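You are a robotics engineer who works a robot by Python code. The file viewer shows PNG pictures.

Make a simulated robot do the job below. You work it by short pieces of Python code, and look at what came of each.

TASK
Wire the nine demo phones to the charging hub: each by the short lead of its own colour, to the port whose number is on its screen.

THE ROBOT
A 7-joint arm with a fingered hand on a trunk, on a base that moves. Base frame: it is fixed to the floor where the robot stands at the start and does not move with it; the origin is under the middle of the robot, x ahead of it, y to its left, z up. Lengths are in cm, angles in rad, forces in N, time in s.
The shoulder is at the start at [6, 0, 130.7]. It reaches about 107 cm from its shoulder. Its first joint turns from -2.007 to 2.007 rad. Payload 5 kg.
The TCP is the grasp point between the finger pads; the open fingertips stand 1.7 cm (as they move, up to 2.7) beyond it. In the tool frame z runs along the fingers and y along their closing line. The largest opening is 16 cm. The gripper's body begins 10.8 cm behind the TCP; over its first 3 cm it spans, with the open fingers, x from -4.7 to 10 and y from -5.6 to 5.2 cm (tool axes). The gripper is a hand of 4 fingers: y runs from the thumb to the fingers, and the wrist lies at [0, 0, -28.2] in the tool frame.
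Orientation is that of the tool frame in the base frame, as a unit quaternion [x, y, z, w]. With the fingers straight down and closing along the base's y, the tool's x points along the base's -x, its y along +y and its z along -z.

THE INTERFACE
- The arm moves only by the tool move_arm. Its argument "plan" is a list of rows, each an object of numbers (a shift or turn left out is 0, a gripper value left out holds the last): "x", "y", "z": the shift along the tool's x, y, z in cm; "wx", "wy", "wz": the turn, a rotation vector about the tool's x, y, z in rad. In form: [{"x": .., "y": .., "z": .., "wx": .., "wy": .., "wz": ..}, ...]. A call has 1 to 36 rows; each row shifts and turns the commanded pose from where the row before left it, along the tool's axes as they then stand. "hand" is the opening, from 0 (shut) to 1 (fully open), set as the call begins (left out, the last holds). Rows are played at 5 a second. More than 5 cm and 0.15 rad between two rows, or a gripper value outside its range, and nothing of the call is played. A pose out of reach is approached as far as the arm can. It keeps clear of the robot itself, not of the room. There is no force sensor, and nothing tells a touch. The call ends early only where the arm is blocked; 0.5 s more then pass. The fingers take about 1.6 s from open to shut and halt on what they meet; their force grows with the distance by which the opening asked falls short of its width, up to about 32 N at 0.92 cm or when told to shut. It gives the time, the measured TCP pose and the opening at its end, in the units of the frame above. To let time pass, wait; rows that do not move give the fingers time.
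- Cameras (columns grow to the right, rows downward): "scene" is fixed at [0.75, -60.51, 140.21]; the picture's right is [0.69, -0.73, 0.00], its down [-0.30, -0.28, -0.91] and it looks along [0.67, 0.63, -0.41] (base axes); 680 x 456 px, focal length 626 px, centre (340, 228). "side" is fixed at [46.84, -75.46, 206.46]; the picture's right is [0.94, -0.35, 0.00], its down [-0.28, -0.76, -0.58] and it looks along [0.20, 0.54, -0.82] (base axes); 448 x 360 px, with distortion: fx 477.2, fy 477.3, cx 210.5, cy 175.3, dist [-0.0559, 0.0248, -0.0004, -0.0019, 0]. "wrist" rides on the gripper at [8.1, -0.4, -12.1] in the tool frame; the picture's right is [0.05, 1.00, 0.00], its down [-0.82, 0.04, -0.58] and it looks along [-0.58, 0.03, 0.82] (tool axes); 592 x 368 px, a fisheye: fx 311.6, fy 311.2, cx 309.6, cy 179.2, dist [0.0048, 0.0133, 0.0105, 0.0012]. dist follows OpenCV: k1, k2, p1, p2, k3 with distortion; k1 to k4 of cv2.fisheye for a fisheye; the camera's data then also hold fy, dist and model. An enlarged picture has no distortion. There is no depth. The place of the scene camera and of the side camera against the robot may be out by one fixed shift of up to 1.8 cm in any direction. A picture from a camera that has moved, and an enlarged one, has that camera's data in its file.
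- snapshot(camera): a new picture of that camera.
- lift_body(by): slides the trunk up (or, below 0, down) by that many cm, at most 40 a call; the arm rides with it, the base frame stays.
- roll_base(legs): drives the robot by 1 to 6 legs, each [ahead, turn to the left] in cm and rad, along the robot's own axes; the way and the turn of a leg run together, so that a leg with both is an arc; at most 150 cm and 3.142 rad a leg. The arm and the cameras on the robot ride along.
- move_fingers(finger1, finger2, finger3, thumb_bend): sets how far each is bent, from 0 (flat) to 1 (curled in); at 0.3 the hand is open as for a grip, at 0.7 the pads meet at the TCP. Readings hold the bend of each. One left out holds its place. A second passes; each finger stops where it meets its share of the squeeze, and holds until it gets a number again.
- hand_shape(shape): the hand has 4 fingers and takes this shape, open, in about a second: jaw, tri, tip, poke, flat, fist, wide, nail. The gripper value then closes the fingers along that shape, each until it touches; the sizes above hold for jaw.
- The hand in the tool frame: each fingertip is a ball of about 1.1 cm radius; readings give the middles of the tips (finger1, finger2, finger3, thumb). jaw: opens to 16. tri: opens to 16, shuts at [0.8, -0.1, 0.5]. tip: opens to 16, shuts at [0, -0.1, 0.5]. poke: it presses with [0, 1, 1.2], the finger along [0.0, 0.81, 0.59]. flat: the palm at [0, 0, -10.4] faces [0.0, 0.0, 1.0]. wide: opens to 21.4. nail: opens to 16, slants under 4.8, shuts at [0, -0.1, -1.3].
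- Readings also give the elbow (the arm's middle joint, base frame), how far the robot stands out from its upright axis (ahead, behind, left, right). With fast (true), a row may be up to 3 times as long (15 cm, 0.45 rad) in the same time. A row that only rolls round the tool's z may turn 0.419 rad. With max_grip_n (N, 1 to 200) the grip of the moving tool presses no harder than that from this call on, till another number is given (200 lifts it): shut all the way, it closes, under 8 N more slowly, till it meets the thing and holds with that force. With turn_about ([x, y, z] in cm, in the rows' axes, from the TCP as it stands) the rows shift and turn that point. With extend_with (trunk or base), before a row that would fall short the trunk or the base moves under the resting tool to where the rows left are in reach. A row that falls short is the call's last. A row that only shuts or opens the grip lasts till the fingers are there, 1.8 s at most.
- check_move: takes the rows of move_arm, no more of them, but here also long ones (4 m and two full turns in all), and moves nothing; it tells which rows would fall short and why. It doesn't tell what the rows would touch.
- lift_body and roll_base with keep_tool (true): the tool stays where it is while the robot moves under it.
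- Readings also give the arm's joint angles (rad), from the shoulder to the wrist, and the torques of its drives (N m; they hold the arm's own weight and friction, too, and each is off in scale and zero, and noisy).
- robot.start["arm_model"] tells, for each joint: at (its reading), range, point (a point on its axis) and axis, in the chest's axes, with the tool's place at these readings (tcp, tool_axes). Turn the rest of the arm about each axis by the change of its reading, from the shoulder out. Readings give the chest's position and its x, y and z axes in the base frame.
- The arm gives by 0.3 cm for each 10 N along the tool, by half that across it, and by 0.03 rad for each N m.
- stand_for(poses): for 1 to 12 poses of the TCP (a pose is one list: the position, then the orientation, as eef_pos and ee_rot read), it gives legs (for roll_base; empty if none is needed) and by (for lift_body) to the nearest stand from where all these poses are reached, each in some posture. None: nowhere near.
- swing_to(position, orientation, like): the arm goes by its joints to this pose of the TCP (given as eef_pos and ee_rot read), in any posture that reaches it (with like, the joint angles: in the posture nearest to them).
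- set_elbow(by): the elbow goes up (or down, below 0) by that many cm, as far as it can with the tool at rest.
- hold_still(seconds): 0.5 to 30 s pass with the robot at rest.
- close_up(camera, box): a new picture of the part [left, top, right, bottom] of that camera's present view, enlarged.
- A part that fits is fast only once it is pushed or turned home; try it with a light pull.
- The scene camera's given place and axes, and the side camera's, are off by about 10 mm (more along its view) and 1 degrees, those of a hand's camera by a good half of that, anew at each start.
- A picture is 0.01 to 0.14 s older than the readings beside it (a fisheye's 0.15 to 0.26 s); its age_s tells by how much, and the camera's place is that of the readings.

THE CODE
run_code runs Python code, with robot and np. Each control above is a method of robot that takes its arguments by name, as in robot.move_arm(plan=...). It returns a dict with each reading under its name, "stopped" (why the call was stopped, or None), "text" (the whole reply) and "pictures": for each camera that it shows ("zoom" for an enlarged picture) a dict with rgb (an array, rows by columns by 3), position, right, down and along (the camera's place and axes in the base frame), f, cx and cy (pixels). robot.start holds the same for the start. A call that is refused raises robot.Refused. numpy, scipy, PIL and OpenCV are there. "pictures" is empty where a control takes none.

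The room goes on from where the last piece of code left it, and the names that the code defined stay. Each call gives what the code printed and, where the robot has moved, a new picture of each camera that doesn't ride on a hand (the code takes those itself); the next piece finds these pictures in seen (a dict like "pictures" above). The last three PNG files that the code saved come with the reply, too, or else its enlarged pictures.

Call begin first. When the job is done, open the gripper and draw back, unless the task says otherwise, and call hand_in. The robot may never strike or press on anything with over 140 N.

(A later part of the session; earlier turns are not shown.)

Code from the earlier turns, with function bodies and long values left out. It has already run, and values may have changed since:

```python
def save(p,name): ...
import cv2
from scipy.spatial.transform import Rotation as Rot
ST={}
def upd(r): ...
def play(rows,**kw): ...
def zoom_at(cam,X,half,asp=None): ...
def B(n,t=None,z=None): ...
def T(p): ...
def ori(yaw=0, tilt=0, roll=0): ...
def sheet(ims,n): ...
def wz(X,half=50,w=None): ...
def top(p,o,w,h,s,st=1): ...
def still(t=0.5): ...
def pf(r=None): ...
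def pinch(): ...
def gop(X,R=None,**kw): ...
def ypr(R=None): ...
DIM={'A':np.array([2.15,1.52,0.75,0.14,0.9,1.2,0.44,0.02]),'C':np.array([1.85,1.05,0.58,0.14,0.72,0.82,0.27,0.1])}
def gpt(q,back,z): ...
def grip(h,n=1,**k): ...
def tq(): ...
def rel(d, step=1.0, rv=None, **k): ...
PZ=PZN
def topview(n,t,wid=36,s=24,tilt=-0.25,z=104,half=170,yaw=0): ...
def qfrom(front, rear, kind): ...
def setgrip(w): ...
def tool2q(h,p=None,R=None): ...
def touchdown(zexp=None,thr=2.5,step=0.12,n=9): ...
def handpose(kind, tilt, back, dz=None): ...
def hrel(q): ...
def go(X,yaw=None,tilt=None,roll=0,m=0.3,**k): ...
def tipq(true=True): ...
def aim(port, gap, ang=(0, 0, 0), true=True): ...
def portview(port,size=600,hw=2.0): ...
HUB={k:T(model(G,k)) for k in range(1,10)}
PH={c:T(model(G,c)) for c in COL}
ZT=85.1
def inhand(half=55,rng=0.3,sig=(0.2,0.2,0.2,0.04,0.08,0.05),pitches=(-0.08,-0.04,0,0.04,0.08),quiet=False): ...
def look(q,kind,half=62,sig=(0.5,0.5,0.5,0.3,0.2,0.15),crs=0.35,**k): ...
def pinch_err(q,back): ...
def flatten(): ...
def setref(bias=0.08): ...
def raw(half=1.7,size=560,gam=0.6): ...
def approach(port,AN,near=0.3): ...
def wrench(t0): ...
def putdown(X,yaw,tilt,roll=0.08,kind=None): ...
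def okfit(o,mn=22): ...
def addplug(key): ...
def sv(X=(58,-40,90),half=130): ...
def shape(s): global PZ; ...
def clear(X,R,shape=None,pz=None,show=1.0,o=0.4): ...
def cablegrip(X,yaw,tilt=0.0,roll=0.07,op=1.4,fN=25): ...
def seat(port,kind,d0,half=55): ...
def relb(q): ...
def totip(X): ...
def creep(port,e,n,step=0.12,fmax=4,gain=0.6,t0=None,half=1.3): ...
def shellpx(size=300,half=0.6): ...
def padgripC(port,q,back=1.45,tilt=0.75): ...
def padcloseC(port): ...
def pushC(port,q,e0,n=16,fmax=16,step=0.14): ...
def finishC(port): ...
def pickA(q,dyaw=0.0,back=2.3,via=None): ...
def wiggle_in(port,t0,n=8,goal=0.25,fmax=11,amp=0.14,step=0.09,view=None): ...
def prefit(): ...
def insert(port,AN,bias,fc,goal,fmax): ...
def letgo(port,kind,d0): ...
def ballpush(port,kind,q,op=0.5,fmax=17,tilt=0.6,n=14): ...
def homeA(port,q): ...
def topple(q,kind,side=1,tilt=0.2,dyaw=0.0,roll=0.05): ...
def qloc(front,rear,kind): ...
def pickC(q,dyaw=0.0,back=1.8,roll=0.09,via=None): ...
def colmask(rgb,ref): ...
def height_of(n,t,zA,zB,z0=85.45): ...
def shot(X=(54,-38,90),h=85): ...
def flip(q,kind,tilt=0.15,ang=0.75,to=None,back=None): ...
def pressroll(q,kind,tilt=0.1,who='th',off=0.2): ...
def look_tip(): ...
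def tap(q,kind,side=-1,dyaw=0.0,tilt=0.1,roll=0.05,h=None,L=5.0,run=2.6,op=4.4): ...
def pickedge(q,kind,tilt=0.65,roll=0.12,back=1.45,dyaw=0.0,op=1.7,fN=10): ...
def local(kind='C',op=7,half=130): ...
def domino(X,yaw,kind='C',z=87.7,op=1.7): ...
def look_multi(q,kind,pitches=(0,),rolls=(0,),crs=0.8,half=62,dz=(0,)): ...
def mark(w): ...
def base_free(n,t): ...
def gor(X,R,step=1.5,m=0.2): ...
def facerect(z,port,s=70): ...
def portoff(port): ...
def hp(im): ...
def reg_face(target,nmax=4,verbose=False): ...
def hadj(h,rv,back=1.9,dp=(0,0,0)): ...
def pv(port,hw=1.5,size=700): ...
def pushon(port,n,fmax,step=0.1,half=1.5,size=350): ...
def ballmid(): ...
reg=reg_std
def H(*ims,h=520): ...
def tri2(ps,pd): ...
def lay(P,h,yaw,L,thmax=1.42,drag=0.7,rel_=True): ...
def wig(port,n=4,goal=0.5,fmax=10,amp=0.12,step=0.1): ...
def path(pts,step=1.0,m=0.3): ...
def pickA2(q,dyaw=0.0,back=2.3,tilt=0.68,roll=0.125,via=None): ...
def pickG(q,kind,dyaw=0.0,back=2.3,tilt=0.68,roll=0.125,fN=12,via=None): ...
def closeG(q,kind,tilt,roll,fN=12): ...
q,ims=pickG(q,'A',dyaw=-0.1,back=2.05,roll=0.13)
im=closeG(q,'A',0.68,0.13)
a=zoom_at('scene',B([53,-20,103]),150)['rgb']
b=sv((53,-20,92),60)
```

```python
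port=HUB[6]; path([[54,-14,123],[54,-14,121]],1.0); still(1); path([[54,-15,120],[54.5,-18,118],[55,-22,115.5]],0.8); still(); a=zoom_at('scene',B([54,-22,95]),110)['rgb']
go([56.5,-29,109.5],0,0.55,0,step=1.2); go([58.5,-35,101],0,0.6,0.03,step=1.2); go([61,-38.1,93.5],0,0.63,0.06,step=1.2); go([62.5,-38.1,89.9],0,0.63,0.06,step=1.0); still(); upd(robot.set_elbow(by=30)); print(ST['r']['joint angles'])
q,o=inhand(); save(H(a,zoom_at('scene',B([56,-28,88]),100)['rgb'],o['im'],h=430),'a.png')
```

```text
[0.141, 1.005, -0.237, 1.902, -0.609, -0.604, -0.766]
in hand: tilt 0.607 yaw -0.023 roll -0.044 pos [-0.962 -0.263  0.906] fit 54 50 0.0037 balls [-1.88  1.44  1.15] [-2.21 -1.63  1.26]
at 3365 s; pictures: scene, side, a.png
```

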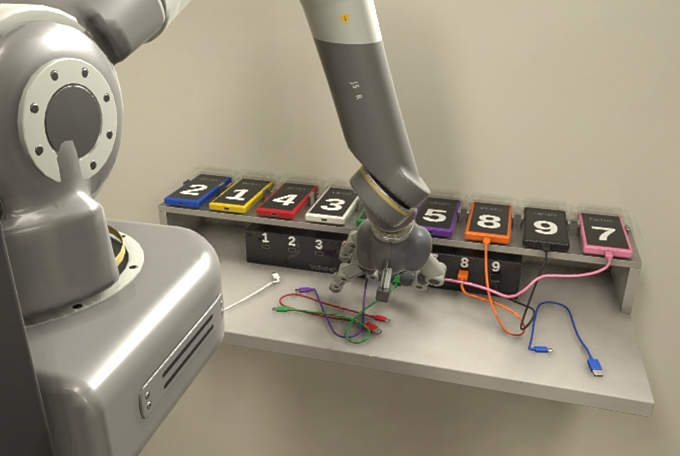

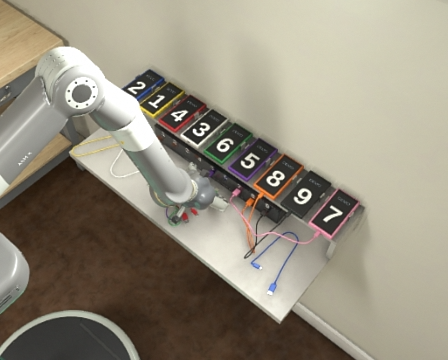

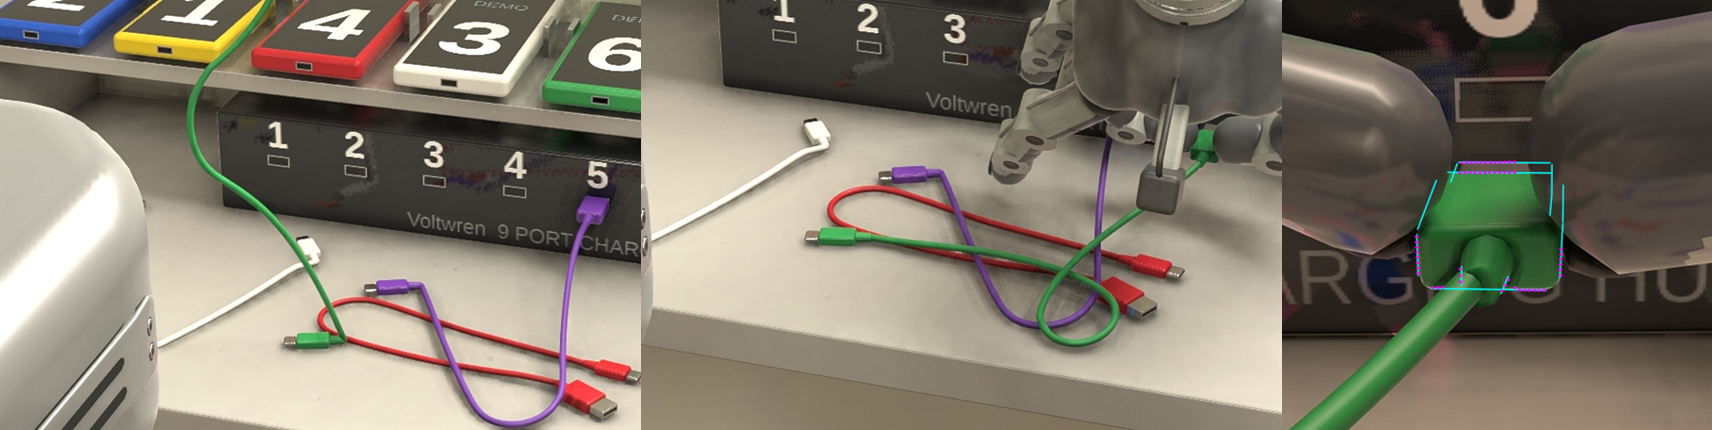

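```python
def insertA(port,AN=(0.04,0,0.02)):
    a=prefit(); setref(0.0); p,R=aim(port,-0.35,ang=AN); print(ypr(R),clear(T(p+R@PZ),R,o=0.1,show=0.5))
    p,R=aim(port,2.5,ang=AN); gop(T(p+R@PZ),R,step=1.5); still(); e=approach(port,AN,near=0.35); b=portview(port,size=280,hw=1.7)
    e,ims=creep(port,e,8,step=0.12,fmax=5,half=1.5); ims+=wig(port,5,0.42,10); q,o=seat(port,'A',0.3); print(relb(q))
    return q,o,sheet([cv2.resize(a,(280,280)),b]+ims+[cv2.resize(o['im'],(280,280))],5)
q,o,im=insertA(port); save(im,'a.png')
```

```text
fingers 13.2 [0.01, 0.73, 0.0, 0.58] [[3.02, 12.63, -1.62], [-0.06, 1.27, -1.04], [-2.99, 12.54, -1.7], [0.12, -1.85, -1.33]]
in hand: tilt 0.602 yaw -0.019 roll -0.036 pos [-0.95  -0.281  0.894] fit 57 55 0.0015 balls [-1.86  1.47  1.14] [-2.11 -1.65  1.17]
[0.059 0.603 0.056] [('th', 'A7', -0.11), ('f3', 'hub', 0.07), ('f3', 'shelf', 0.5)]
tip [-2.46  0.05  0.07] ang [0.03 0.   0.02] | out 1.47 tilt 0.602 fit 0/0 reg 4 0.003
hand [0.059 0.603 0.056] [('f2', 'A5', 0.99), ('th', 'A7', 0.19)]
tip [-0.77 -0.01  0.02] ang [0.04 0.   0.02] | out 1.47 tilt 0.602 fit 0/0 reg 4 0.002
tip [-0.36  0.03 -0.03] ang [0.04 0.01 0.02] | out 1.47 tilt 0.602 fit 0/0 reg 4 0.002
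F [-0.3 -0.3  0.5] Mz -0.00 tip [-0.26  0.06  0.07] reg 4 0.002
F [ 0.4  0.2 -0.7] Mz 0.04 tip [-0.14 -0.   -0.06] reg 4 0.002
F [-4.4 -0.  -0.3] Mz -0.15 tip [-0.08  0.01 -0.01] reg 4 0.003
F [-4.7 -1.4 -0.6] Mz 0.06 tip [-0.05 -0.01 -0.03] reg 4 0.003
F [-3.9 -0.1 -0.9] Mz 0.10 tip [ 0.04 -0.01 -0.03] reg 4 0.003
F [-5.8 -0.6  0.7] Mz 0.05 tip [ 0.05 -0.01 -0.03] reg 4 0.002
[-6.7 -1.4 -0.6] Mz -0.01 [0.11 0.   0.  ]
[-7.8  1.   0.6] Mz 0.04 [ 0.17 -0.02  0.01]
[-8.6 -1.4  1.9] Mz 0.10 [ 0.26 -0.01  0.02]
[-3.2  1.3  1.1] Mz -0.02 [ 0.69 -0.05  0.12]
gap to face 0.23 (in 0.67) ang [0.01 0.22 0.01] fit 50/55
[array([-1.55,  1.32,  1.68]), array([-1.62, -1.79,  1.75])]
at 3383 s; pictures: scene, side, a.png
```

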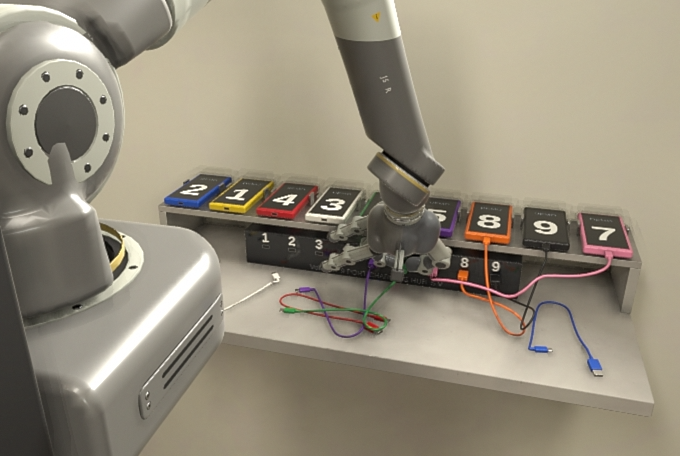

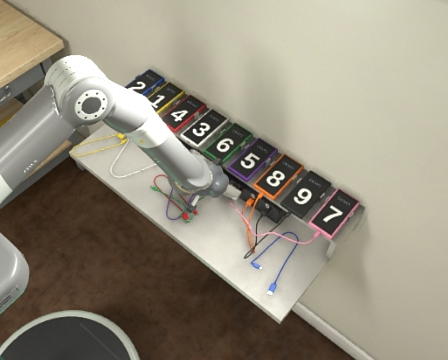

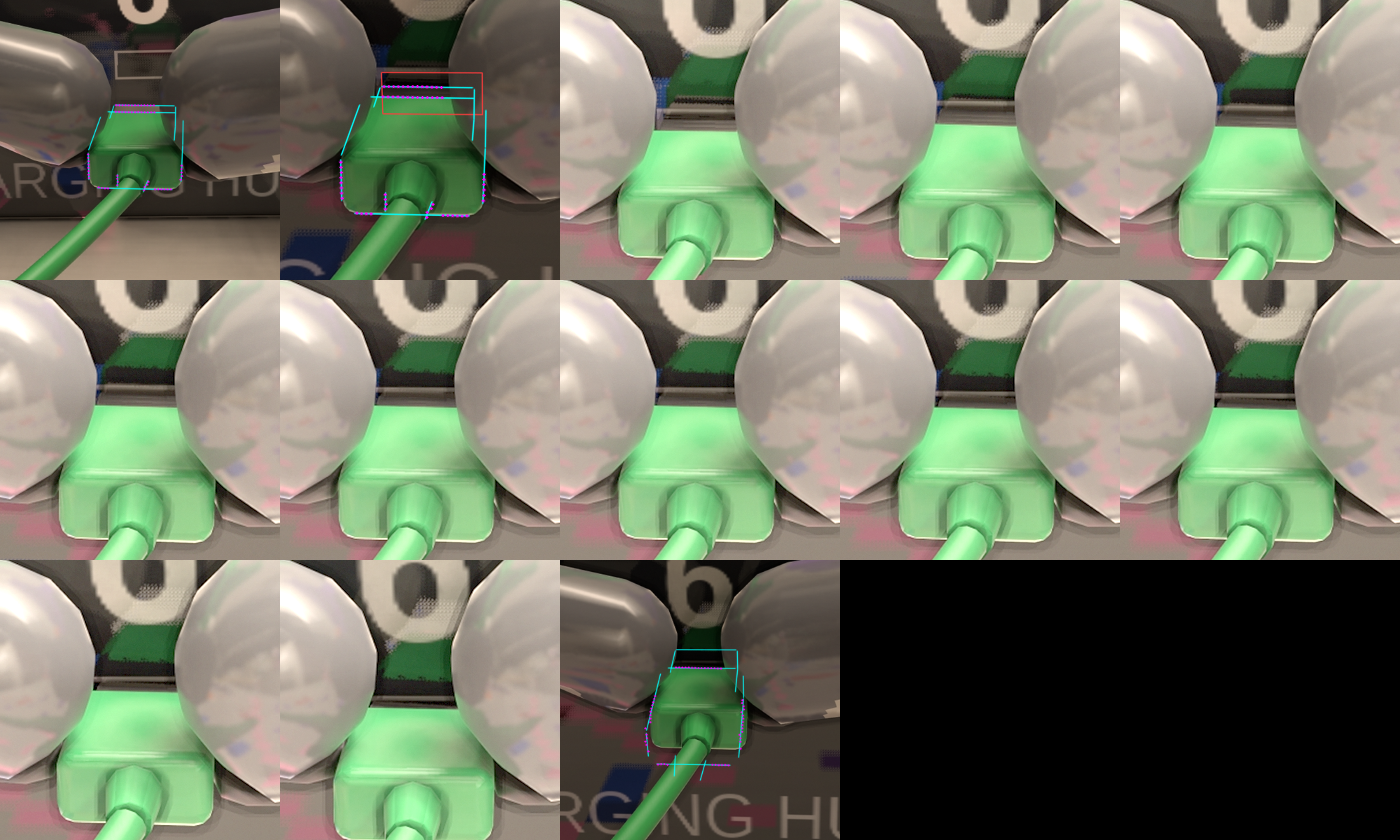

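```python
q,o=letgo(port,'A',0.3); save(cv2.resize(o['im'],(500,500)),'a.png'); print(q-np.r_[port,0,0,0])
```

```text
unloaded [-0.4 -2.5  2.2  0.1 -0.1  0. ]
gap to face 0.57 (in 0.33) ang [0.02 0.03 0.02] fit 68/68
[-0.57  -0.036  0.021  0.023  0.031  0.018]
at 3388 s; pictures: scene, side, a.png
```

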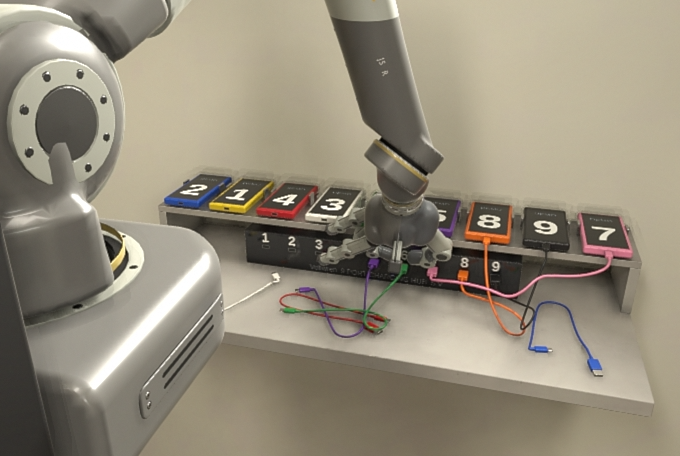

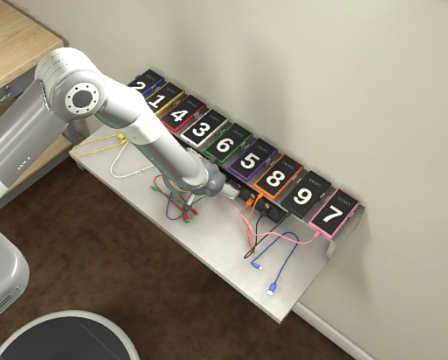

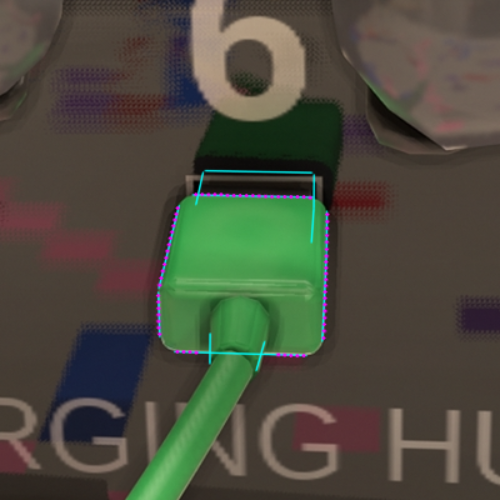

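```python
im=homeA(port,q); save(im,'a.png')
```

```text
tip 16.02 [0.01, 0.3, 0.01, 0.28] [[3.03, 12.53, -1.52], [-0.03, 8.96, 0.69], [-2.96, 12.53, -1.47], [0.04, -9.28, 0.36]]
gap to face 0.55 (in 0.35) ang [0.03 0.03 0.03] fit 55/55
[] []
tip 0.26 [0.11, 0.7, 0.11, 0.68] [[2.93, 11.4, -0.57], [0.01, 0.98, 0.55], [-2.93, 11.47, -0.66], [-0.07, -1.49, 0.41]]
start [-4.06 -0.04 -0.11]
F [-0.5  0.6 -0.2] [-3.82 -0.01 -0.03] 0.003
F [-3.2  0.7  0. ] [-3.73 -0.09 -0.03] 0.003
F [-4.6  0.7  0.2] [-3.69 -0.09 -0.03] 0.002
F [-7.5  0.1 -0.2] [-3.62 -0.08 -0.03] 0.003
F [-8.8  0.2 -0.6] [-3.58 -0.08 -0.07] 0.002
F [-11.    0.5  -0.9] [-3.49 -0.14 -0.06] 0.003
F [-10.    0.9  -0.1] [-3.23 -0.12 -0.03] 0.004
F [-10.2  -0.9  -1.1] [-3.09 -0.07 -0.07] 0.005
F [-11.8   0.1  -1.5] [-3.04  0.03 -0.02] 0.003
F [-15.9   0.7  -0.3] [-3.   -0.01 -0.08] 0.003
F [-17.5  -1.1  -2.3] [-2.96 -0.   -0.08] 0.003
gap to face 0.02 (in 0.88) ang [-0.    0.01  0.01] fit 64/66
at 3424 s; pictures: scene, side, a.png
```

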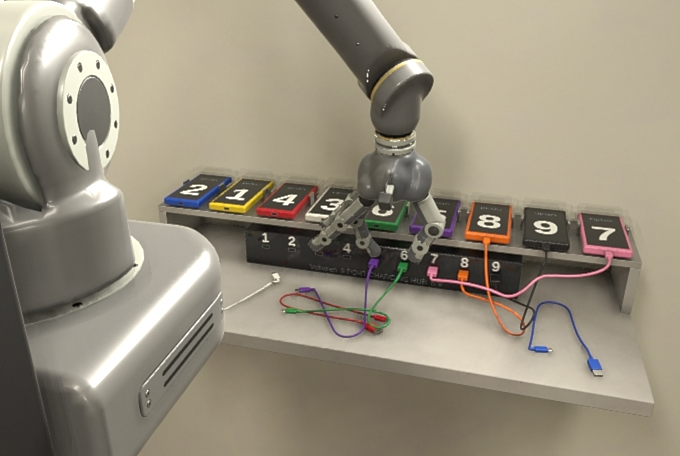

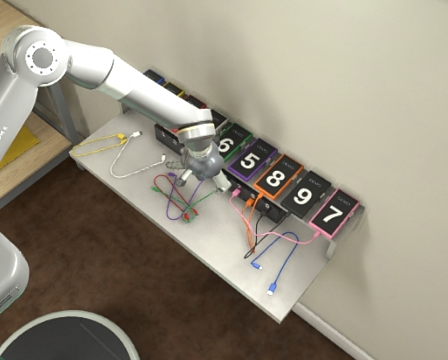

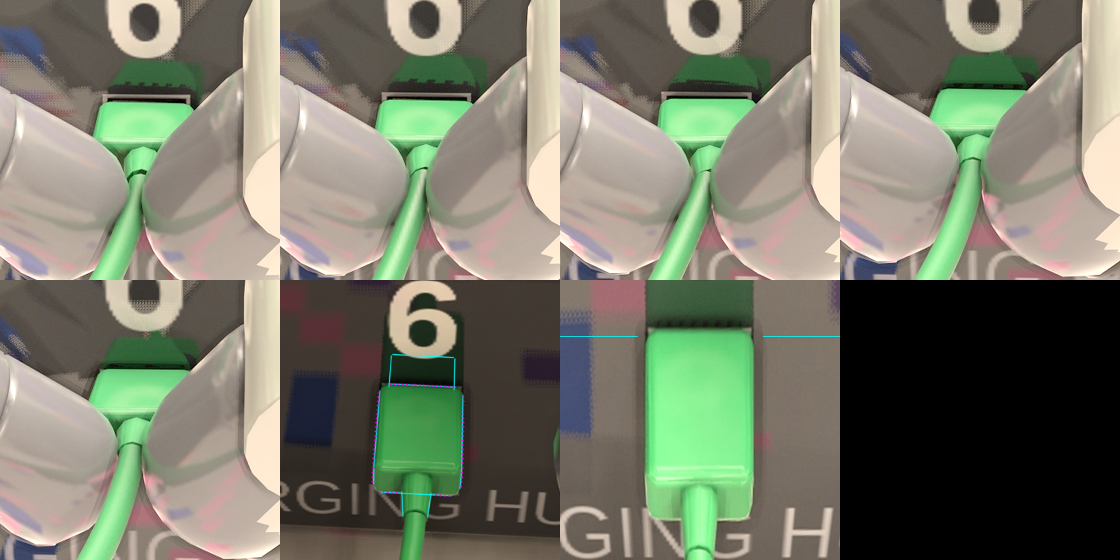

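```python
addplug(6); go([54,-28,106],0,0.15,0); shape('nail'); setgrip(14); im=topview(52,-26,36,32,z=105,half=180); ST['yaw']=0; save(im,'a.png'); print(ST['r']['joint angles'])
```

```text
nail 15.91 [0.02, 0.3, 0.02, 0.3] [[3.02, 12.3, -1.3], [0.09, 8.99, 0.57], [-3.02, 12.32, -1.33], [0.05, -9.29, 0.49]]
[-0.461, 0.846, -0.721, 1.693, -2.227, -1.286, 1.478]
at 3432 s; pictures: scene, side, a.png
```

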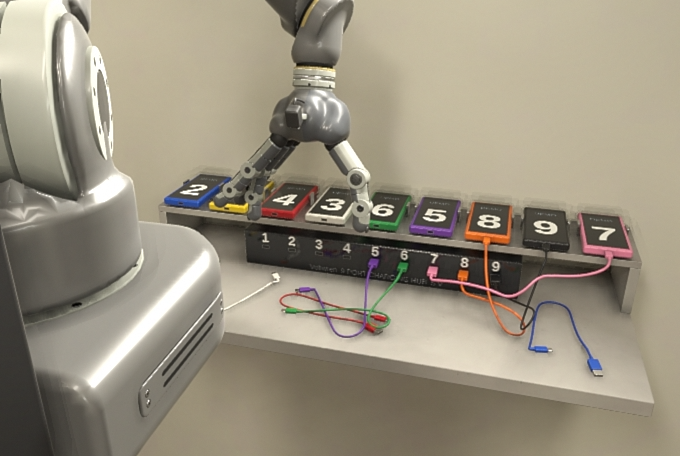

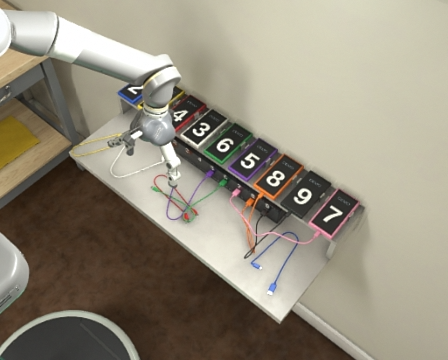

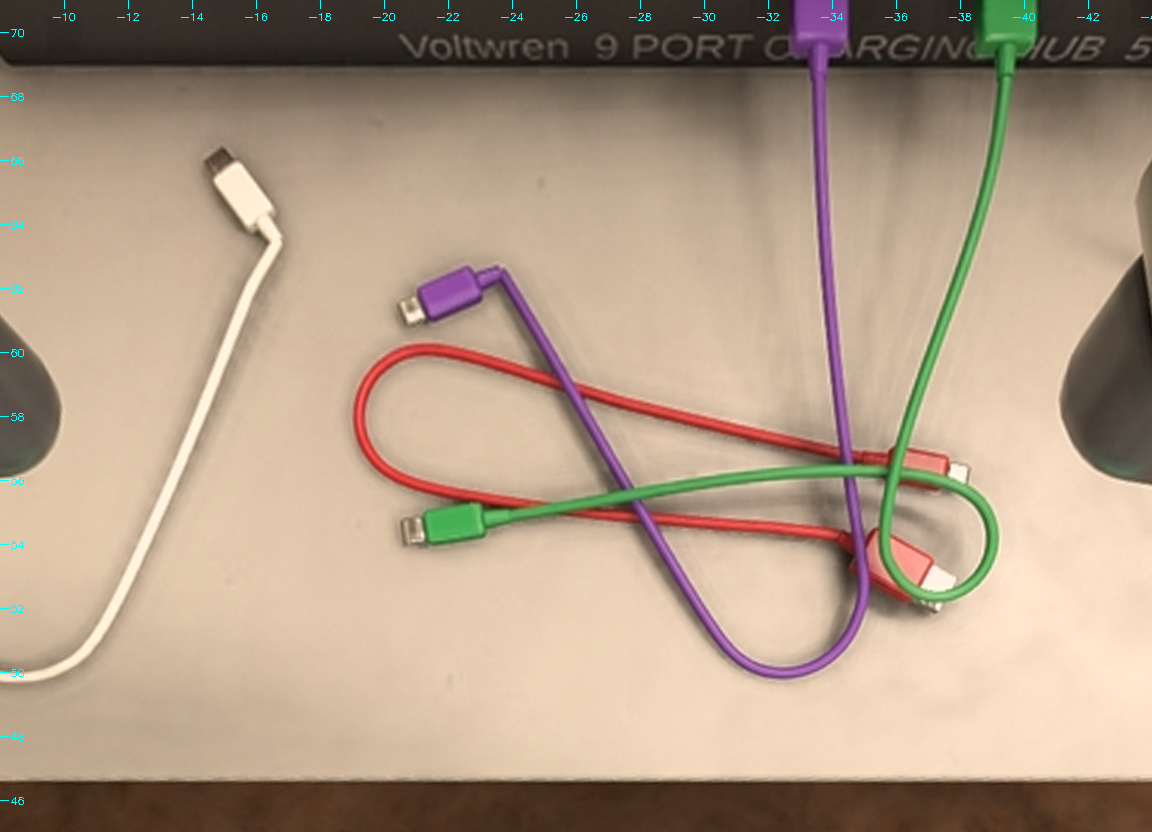

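```python
setgrip(1.4); go([54,-30,100],1.65,0,0)
im=cablegrip((56.05,-30.6),1.68,0.0,-0.03,fN=12); save(im,'a.png')
go([53,-28.5,88.4],1.62,0,-0.03,step=0.6,m=None); go([50.3,-26.5,88.0],1.55,0,-0.03,step=0.6,m=None); still(); X=pinch(); z=wz([X[0],X[1]+5,85.4],130); b=top(z,[51,-22,85.4],16,12,40,1); save(b,'b.png')
```

```text
[]
touch [ 55.963 -30.428  86.333] [-0.722  0.057  4.833]
nail 0.01 [0.15, 0.76, 0.14, 0.85] [[2.99, 10.89, -0.26], [0.03, 0.69, -1.32], [-3.0, 11.15, -0.43], [0.02, -1.23, -1.4]]
at 3458 s; pictures: scene, side, a.png, b.png
```

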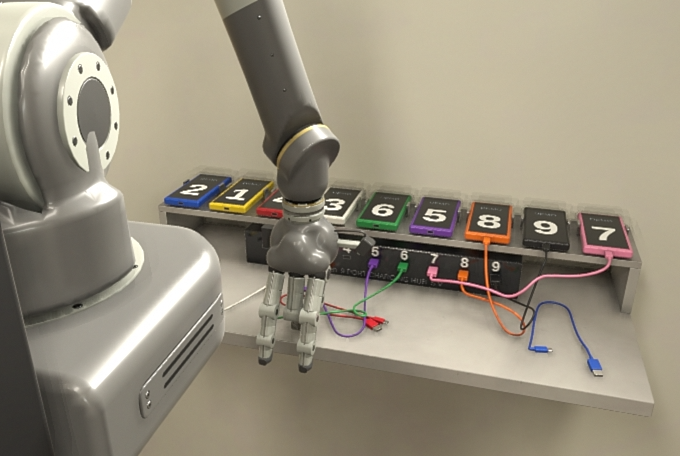

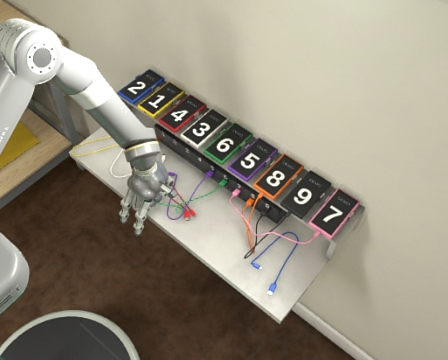

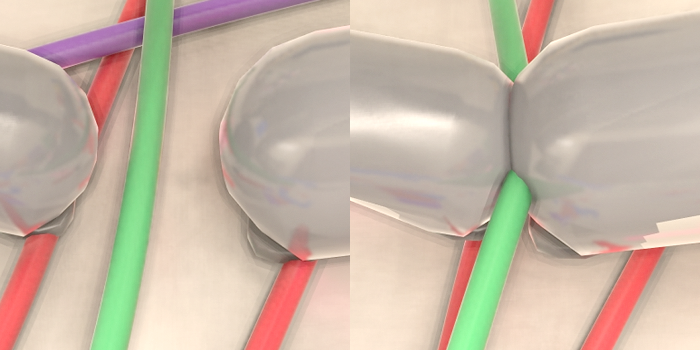

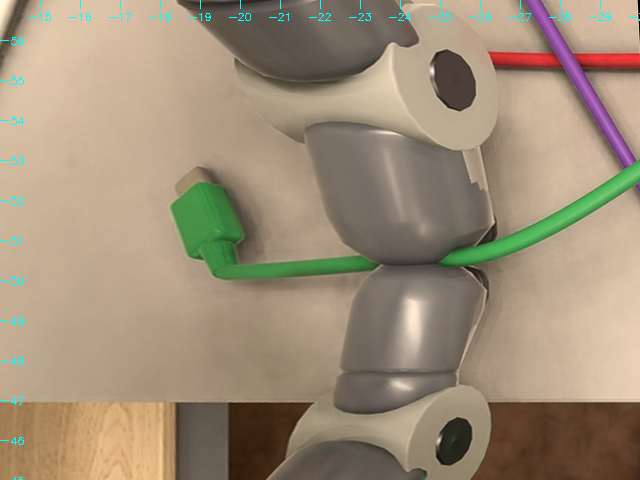

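```python
go([50.0,-27.5,87.2],1.6,0,-0.03,step=0.4,m=None); go([50.0,-28.3,86.7],1.6,0,-0.03,step=0.4,m=None); still(); grip(1.4/16,max_grip_n=200); still(); rel([0,0,1.5],0.6); rel([0,0,3],1); go([50.5,-21,92],1.3,0.05,0.03); im=local(op=8); save(cv2.resize(im,(600,600)),'a.png')
```

```text
at 3467 s; pictures: scene, side, a.png
```

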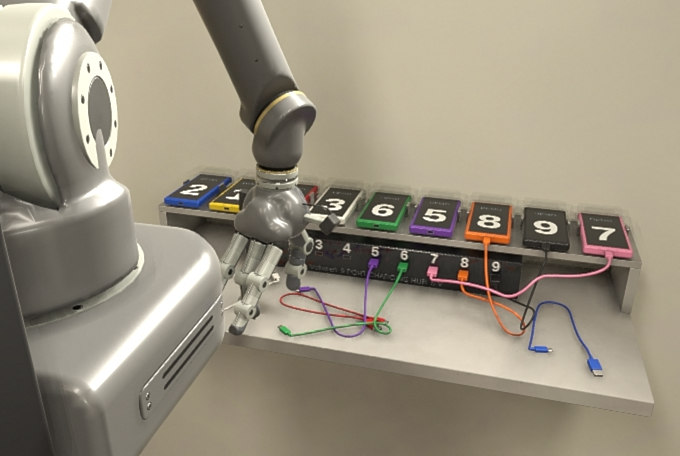

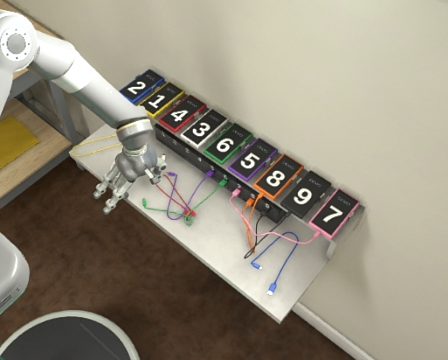

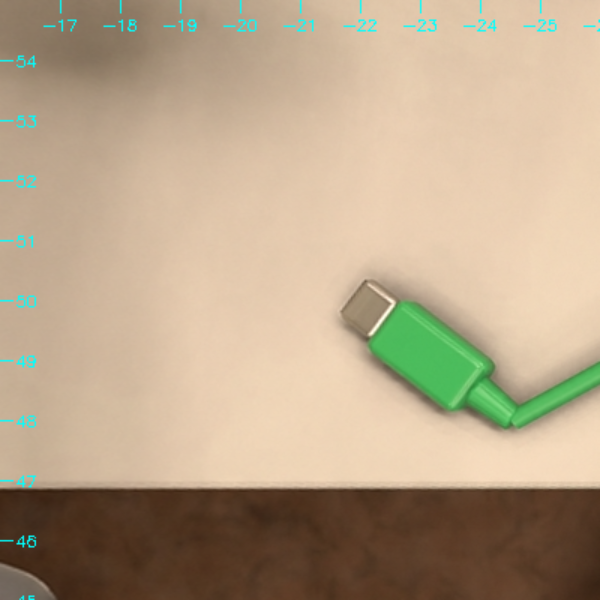

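```python
q=qloc((385/1.5,322/1.5),(472/1.5,385/1.5),'C'); print(q)
q,ims=pickG(q,'C',dyaw=0.1,back=1.8,tilt=0.45,roll=0.04,via=[50,-23,92]); save(np.hstack(ims),'a.png')
```

```text
[ 49.44  -22.684  85.39    0.944  -0.03    0.   ]
plug [ 49.54 -22.7   85.29   0.92  -0.01   0.02] fit 69/71 balls [-2.36  2.23  4.04] [-1.76 -2.15  4.02]
[]
plug [ 49.6  -22.5   85.22   0.92  -0.02   0.01] fit 51/57 balls [-2.22  2.17  1.77] [-1.82 -2.23  1.88]
plug [ 49.57 -22.58  85.19   0.91  -0.01   0.01] fit 55/61 balls [-2.15  2.04  1.83] [-1.74 -2.36  1.94]
touch [ 48.483 -23.808  86.382] [ 0.76  -0.196  3.034]
plug [ 49.64 -22.54  85.22   0.91  -0.01   0.01] fit 50/55 balls [-2.07  2.1   1.09] [-1.66 -1.99  1.08]
err [ 0.11 -0.01  0.  ]
at 3484 s; pictures: scene, side, a.png
```

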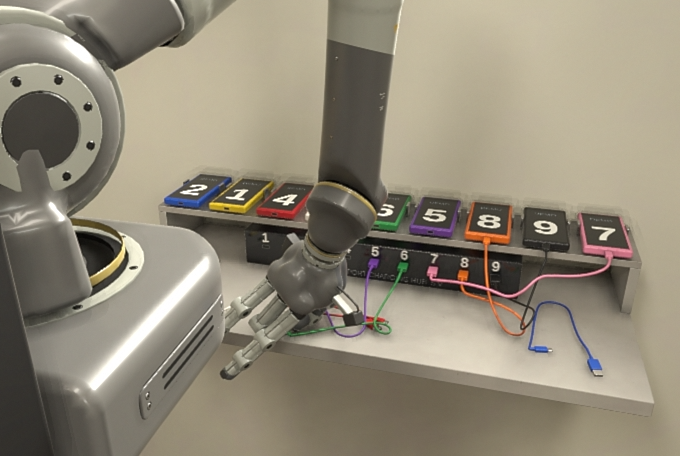

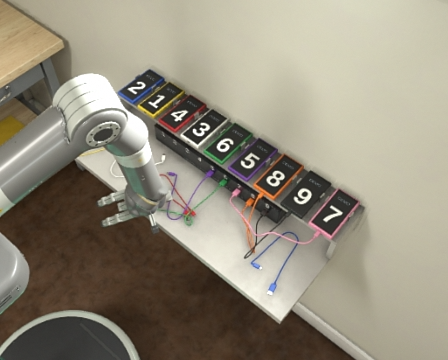

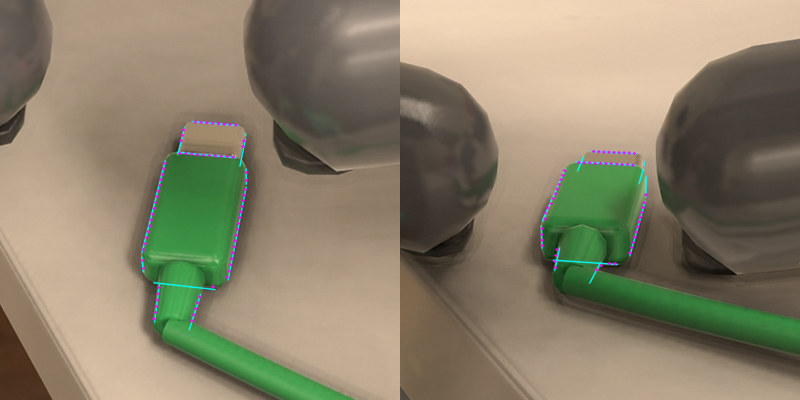

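```python
rel([0.08,0.08,0]); still(); ST['b0']=[b+[0.1,0,0] for b in ST['b0']]; im=closeG(q,'C',0.45,0.04,fN=10); save(H(im,raw(half=2.0,size=500),h=500),'a.png')
```

```text
nail 0.23 [0.21, 0.74, 0.21, 0.6] [[3.04, 10.23, 0.08], [-0.06, 1.08, -1.14], [-2.92, 10.14, 0.15], [-0.01, -1.54, -1.42]]
in hand: tilt 0.462 yaw -0.009 roll -0.055 pos [-0.924 -0.257  0.426] fit 25 25 0.0021 balls [-1.48  1.27  1.09] [-1.63 -1.36  1.17]
at 3489 s; pictures: scene, side, a.png
```

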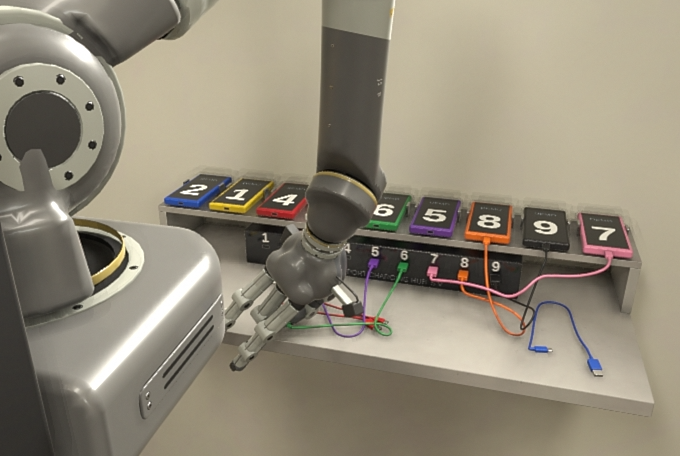

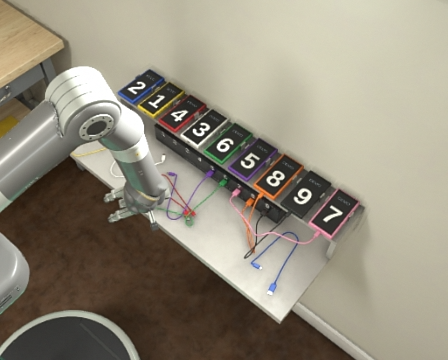

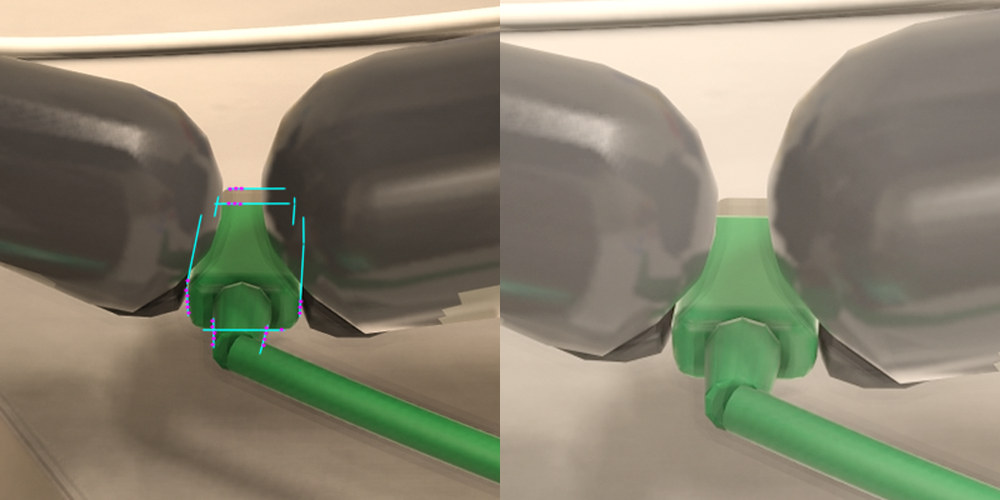

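```python
port=PH['green']; play([{}],max_grip_n=14)
go([51,-26,93],0.8,0.45,0.04,step=1.5,m=None); go([56,-31,97],0.3,0.45,0.04,step=1.5,astep=0.08); go([61.5,-32.9,96.8],0,0.45,0.05,step=1.5,astep=0.08); still(); upd(robot.set_elbow(by=30)); print(ST['r']['joint angles'])
flatten(); q,o=inhand(); a=o['im']; setref(0.1); AN=(0,0,0); p,R=aim(port,-0.25,ang=AN); print(ypr(R),clear(T(p+R@PZ),R,o=0.1,show=0.5))
p,R=aim(port,2.0,ang=AN); gop(T(p+R@PZ),R,step=1.5); still(); play([{}]*2,max_grip_n=32); still(); h0=ST['hand']; q,o=inhand(rng=0.12,pitches=(-0.04,0,0.04)); setref(0.1); b=o['im']
e=approach(port,AN,near=0.35); c=portview(port,size=600,hw=1.4); save(H(a,b,c,h=520),'a.png')
```

```text
[0.398, 0.794, 0.201, 1.936, -1.25, -0.016, -0.56]
fingers 13.01 [0.01, 0.74, 0.0, 0.6] [[3.03, 12.63, -1.59], [-0.05, 1.09, -1.17], [-2.97, 12.57, -1.58], [0.03, -1.62, -1.39]]
in hand: tilt 0.449 yaw 0.000 roll -0.061 pos [-0.882 -0.246  0.353] fit 32 30 0.0044 balls [-1.41  1.27  1.09] [-1.58 -1.44  1.09]
[-0.     0.449  0.061] []
in hand: tilt 0.440 yaw -0.001 roll -0.058 pos [-0.888 -0.239  0.366] fit 32 30 0.004 balls [-1.41  1.27  1.11] [-1.58 -1.45  1.12]
tip [-2.1  -0.08 -0.11] ang [0.   0.02 0.01] | out 1.06 tilt 0.440 fit 0/0 reg 4 0.128
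hand [0.001 0.44  0.058] []
tip [-0.81  0.09  0.06] ang [-0.01 -0.   -0.  ] | out 1.06 tilt 0.440 fit 0/0 reg 4 0.005
tip [-0.2   0.02 -0.03] ang [-0.01 -0.01 -0.  ] | out 1.06 tilt 0.440 fit 0/0 reg 4 0.005
at 3504 s; pictures: scene, side, a.png
```

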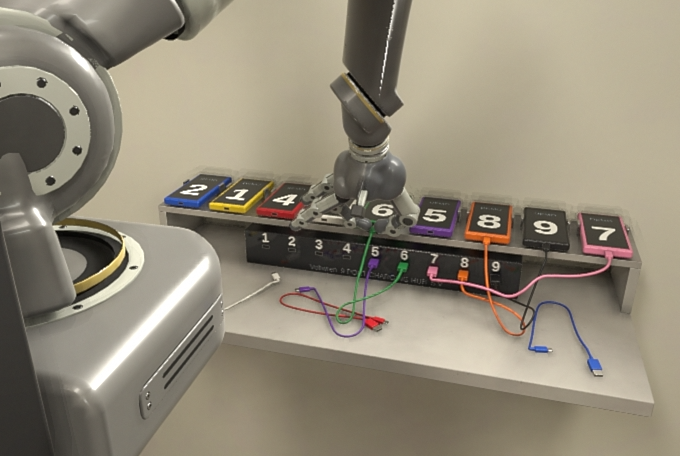

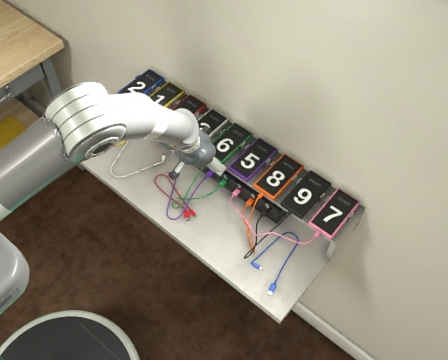

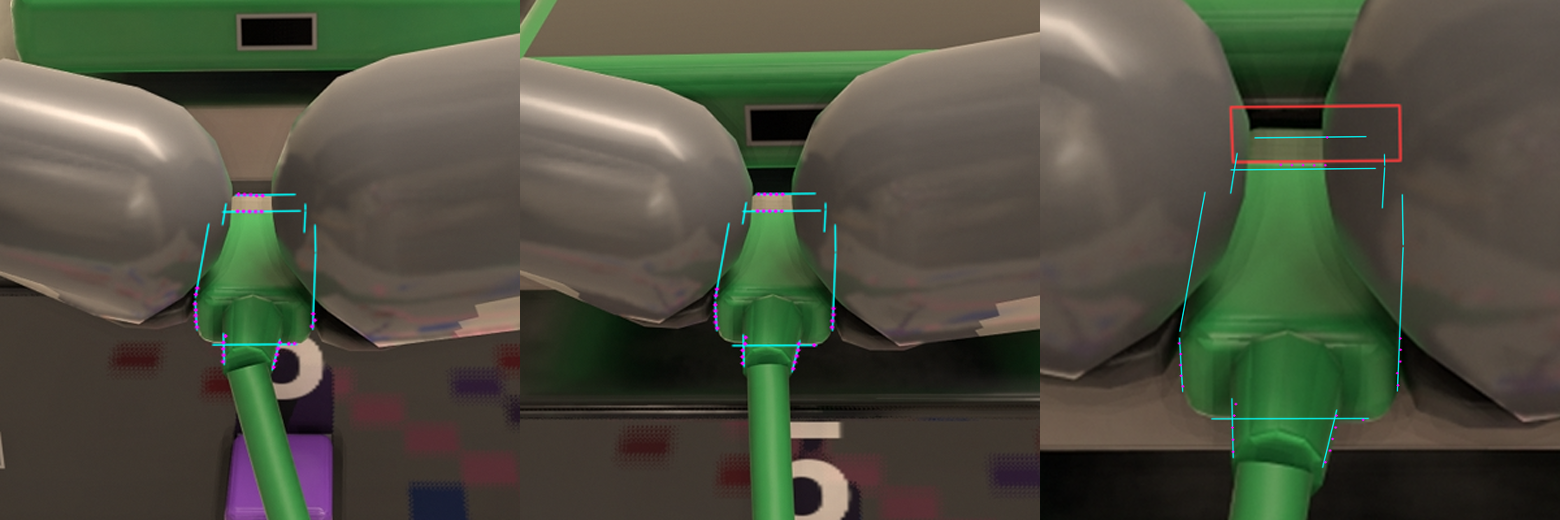

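```python
p,R=ST['hand']; ST['hand']=hadj(ST['hand'],[0,-0.02,0]); print(hrel(tool2q(ST['hand'])),tipq()[0]-port)
def stepC(port,n,fmax=8,step=0.09,amp=0.0,first=False,gain=0.5,size=330):
    if first: ST['t0']=tq()
    ims=[]; s=1; f=wrench(ST['t0']); e=tipq()[0]-port
    for i in range(n):
        g=gain if f[0]>-2.5 else gain/4
        rel([step if f[0]>-fmax else 0,-g*e[1]+s*amp*(0.5 if i==0 else 1),-g*e[2]]); s=-s; still(); f=wrench(ST['t0']); reg(port); x0=e[0]; e=tipq()[0]-port; print('F',f[:3].round(1),'tip',e.round(2),'%.3f'%ST['rms']); ims.append(raw(half=1.3,size=size))
        if (amp==0 and f[0]<-fmax) or (e[0]-x0>0.22 and x0>-0.1): break
    if amp: rel([0,s*amp/2,0]); still()
    return ims
ims=stepC(port,6,fmax=5,first=True); save(sheet(ims,3),'a.png'); print(ST['r']['joint angles'])
```

```text
in hand: tilt 0.420 yaw -0.001 roll -0.058 pos [-0.967 -0.236  0.409] [-0.2    0.015  0.025]
F [-1.1 -0.4  0.4] tip [-0.2   0.01  0.04] 0.005
F [-1.8  0.4  0.2] tip [-0.11 -0.03  0.04] 0.005
F [-2.6 -1.6  0.7] tip [-0.06 -0.03  0.04] 0.003
F [-0.5 -1.1  1.2] tip [0.17 0.01 0.02] 0.004
[0.609, 0.948, 0.529, 1.735, -1.22, 0.304, -0.888]
at 3508 s; pictures: scene, side, a.png
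```

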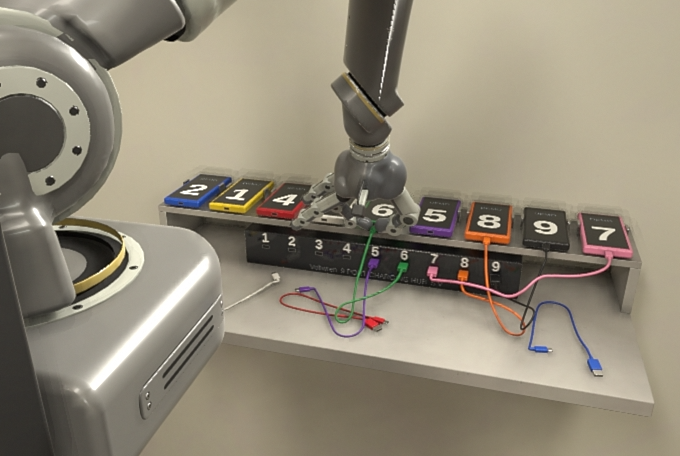

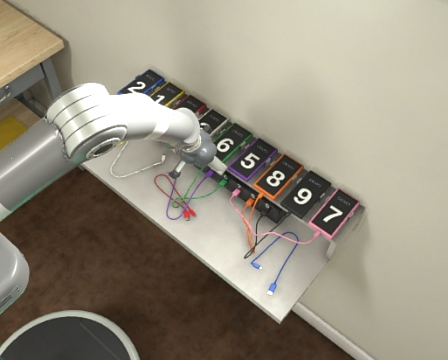

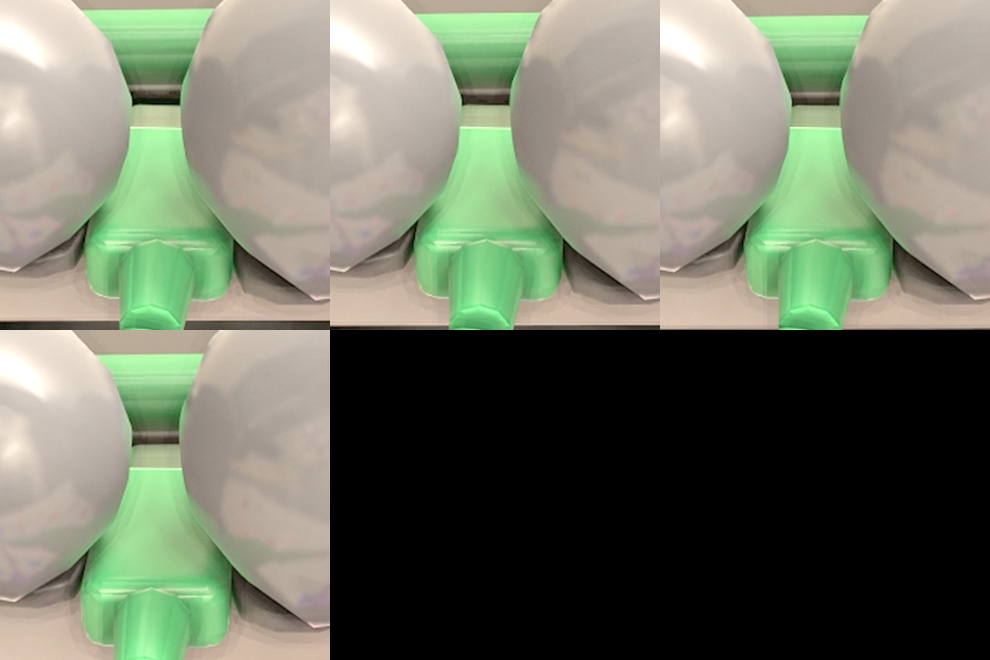

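```python
rel([-0.6,0,0],0.3); rel([-2.5,0,0.3],0.8); go([57,-31,96],0.2,0.43,0.05,step=1.5); go([53,-25,92],0.8,0.43,0.05,step=1.5,astep=0.08); go([51.2,-21.5,88.5],1.1,0.42,0.06,step=1.2,astep=0.08); still(); a=raw(half=2.2,size=400)
p,R=ST['hand']; ST['hand']=(p-R[:,0]*0.3,R); q=putdown([51,-21],1.1,0.42,0.06); q,o=look(q,'C',crs=0.7); save(H(a,o['im'],sv((54,-27,86),50),h=420),'a.png')
```

```text
touch [ 50.934 -21.228  86.33 ] [0.047 0.042 2.119]
plug [ 51.72 -19.83  85.04   1.07   0.     0.01] fit 60/65 balls [-1.59  2.18  4.14] [-1.58 -2.26  4.19]
at 3526 s; pictures: scene, side, a.png
```

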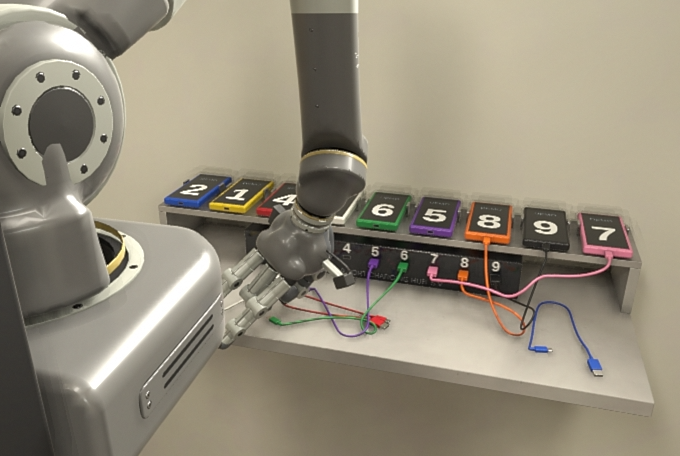

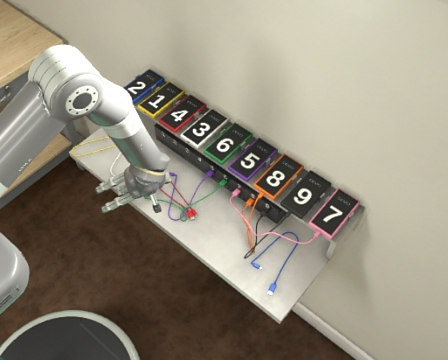

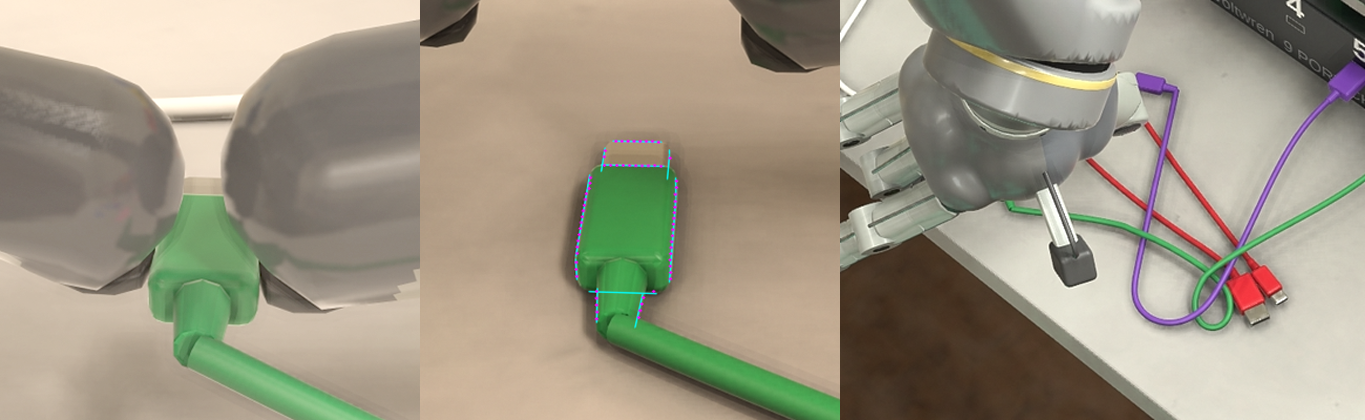

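```python
a=zoom_at('scene',B([54,-31,86]),55)['rgb']; b=sv((54,-32,86),28); save(H(a,b,h=560),'a.png')
```

```text
at 3526 s; pictures: a.png
```

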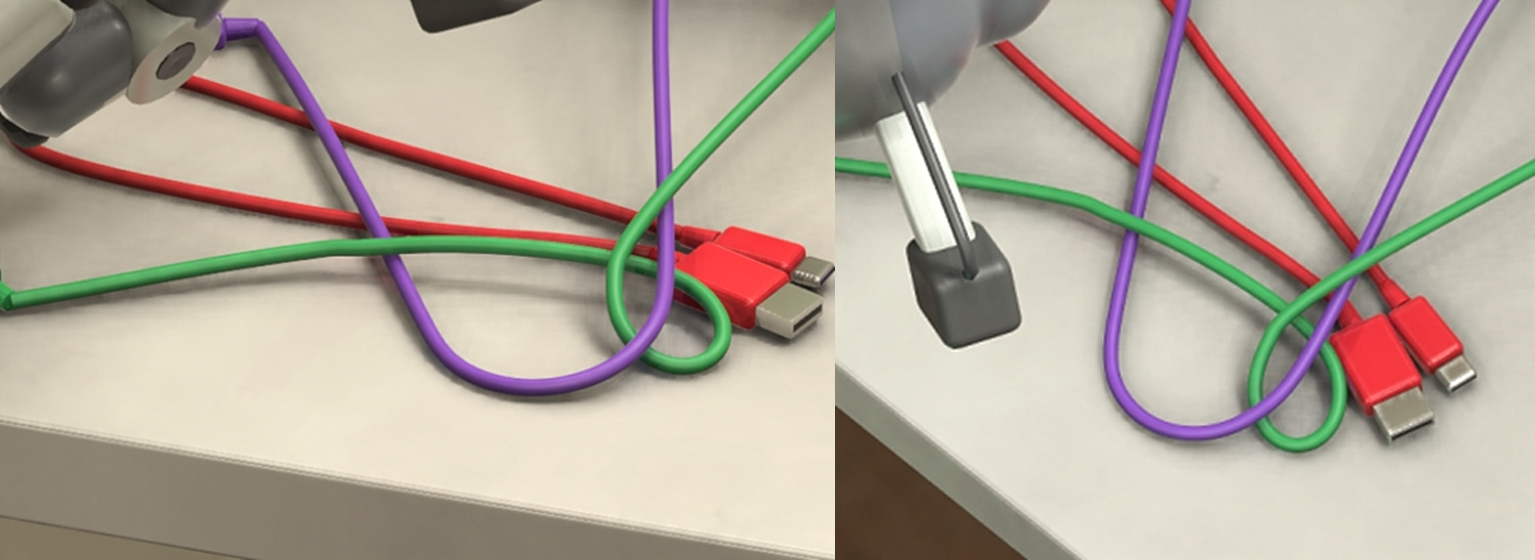

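```python
q[2]=ZT+0.29; q,ims=pickG(q,'C',dyaw=0.0,back=1.9,tilt=0.45,roll=0.06,via=[51,-21,90.5]); im=closeG(q,'C',0.45,0.06,fN=12); save(H(*ims,im,h=420),'a.png')
```

```text
plug [ 51.68 -19.88  85.25   1.07   0.     0.04] fit 71/72 balls [-2.01  2.26  4.22] [-2.06 -1.73  4.26]
[]
plug [ 51.62 -19.92  85.2    1.06  -0.01   0.02] fit 54/58 balls [-1.95  2.19  1.88] [-2.04 -1.81  1.91]
plug [ 51.71 -19.88  85.3    1.06  -0.01   0.03] fit 53/58 balls [-1.91  1.98  1.9 ] [-2.01 -2.02  1.93]
touch [ 50.835 -21.575  86.233] [0.486 0.463 4.894]
plug [ 51.66 -19.83  85.29   1.06  -0.01   0.03] fit 54/58 balls [-1.81  1.92  1.09] [-1.9  -2.08  1.14]
err [-0.08 -0.02  0.  ]
nail 0.2 [0.25, 0.74, 0.25, 0.59] [[2.95, 9.84, 0.29], [-0.04, 0.92, -1.12], [-3.0, 9.71, 0.34], [0.01, -1.71, -1.37]]
in hand: tilt 0.413 yaw 0.015 roll -0.035 pos [-1.31  -0.241  0.524] fit 20 19 0.0037 balls [-1.81  1.15  1.04] [-1.99 -1.48  1.15]
at 3544 s; pictures: scene, side, a.png
```

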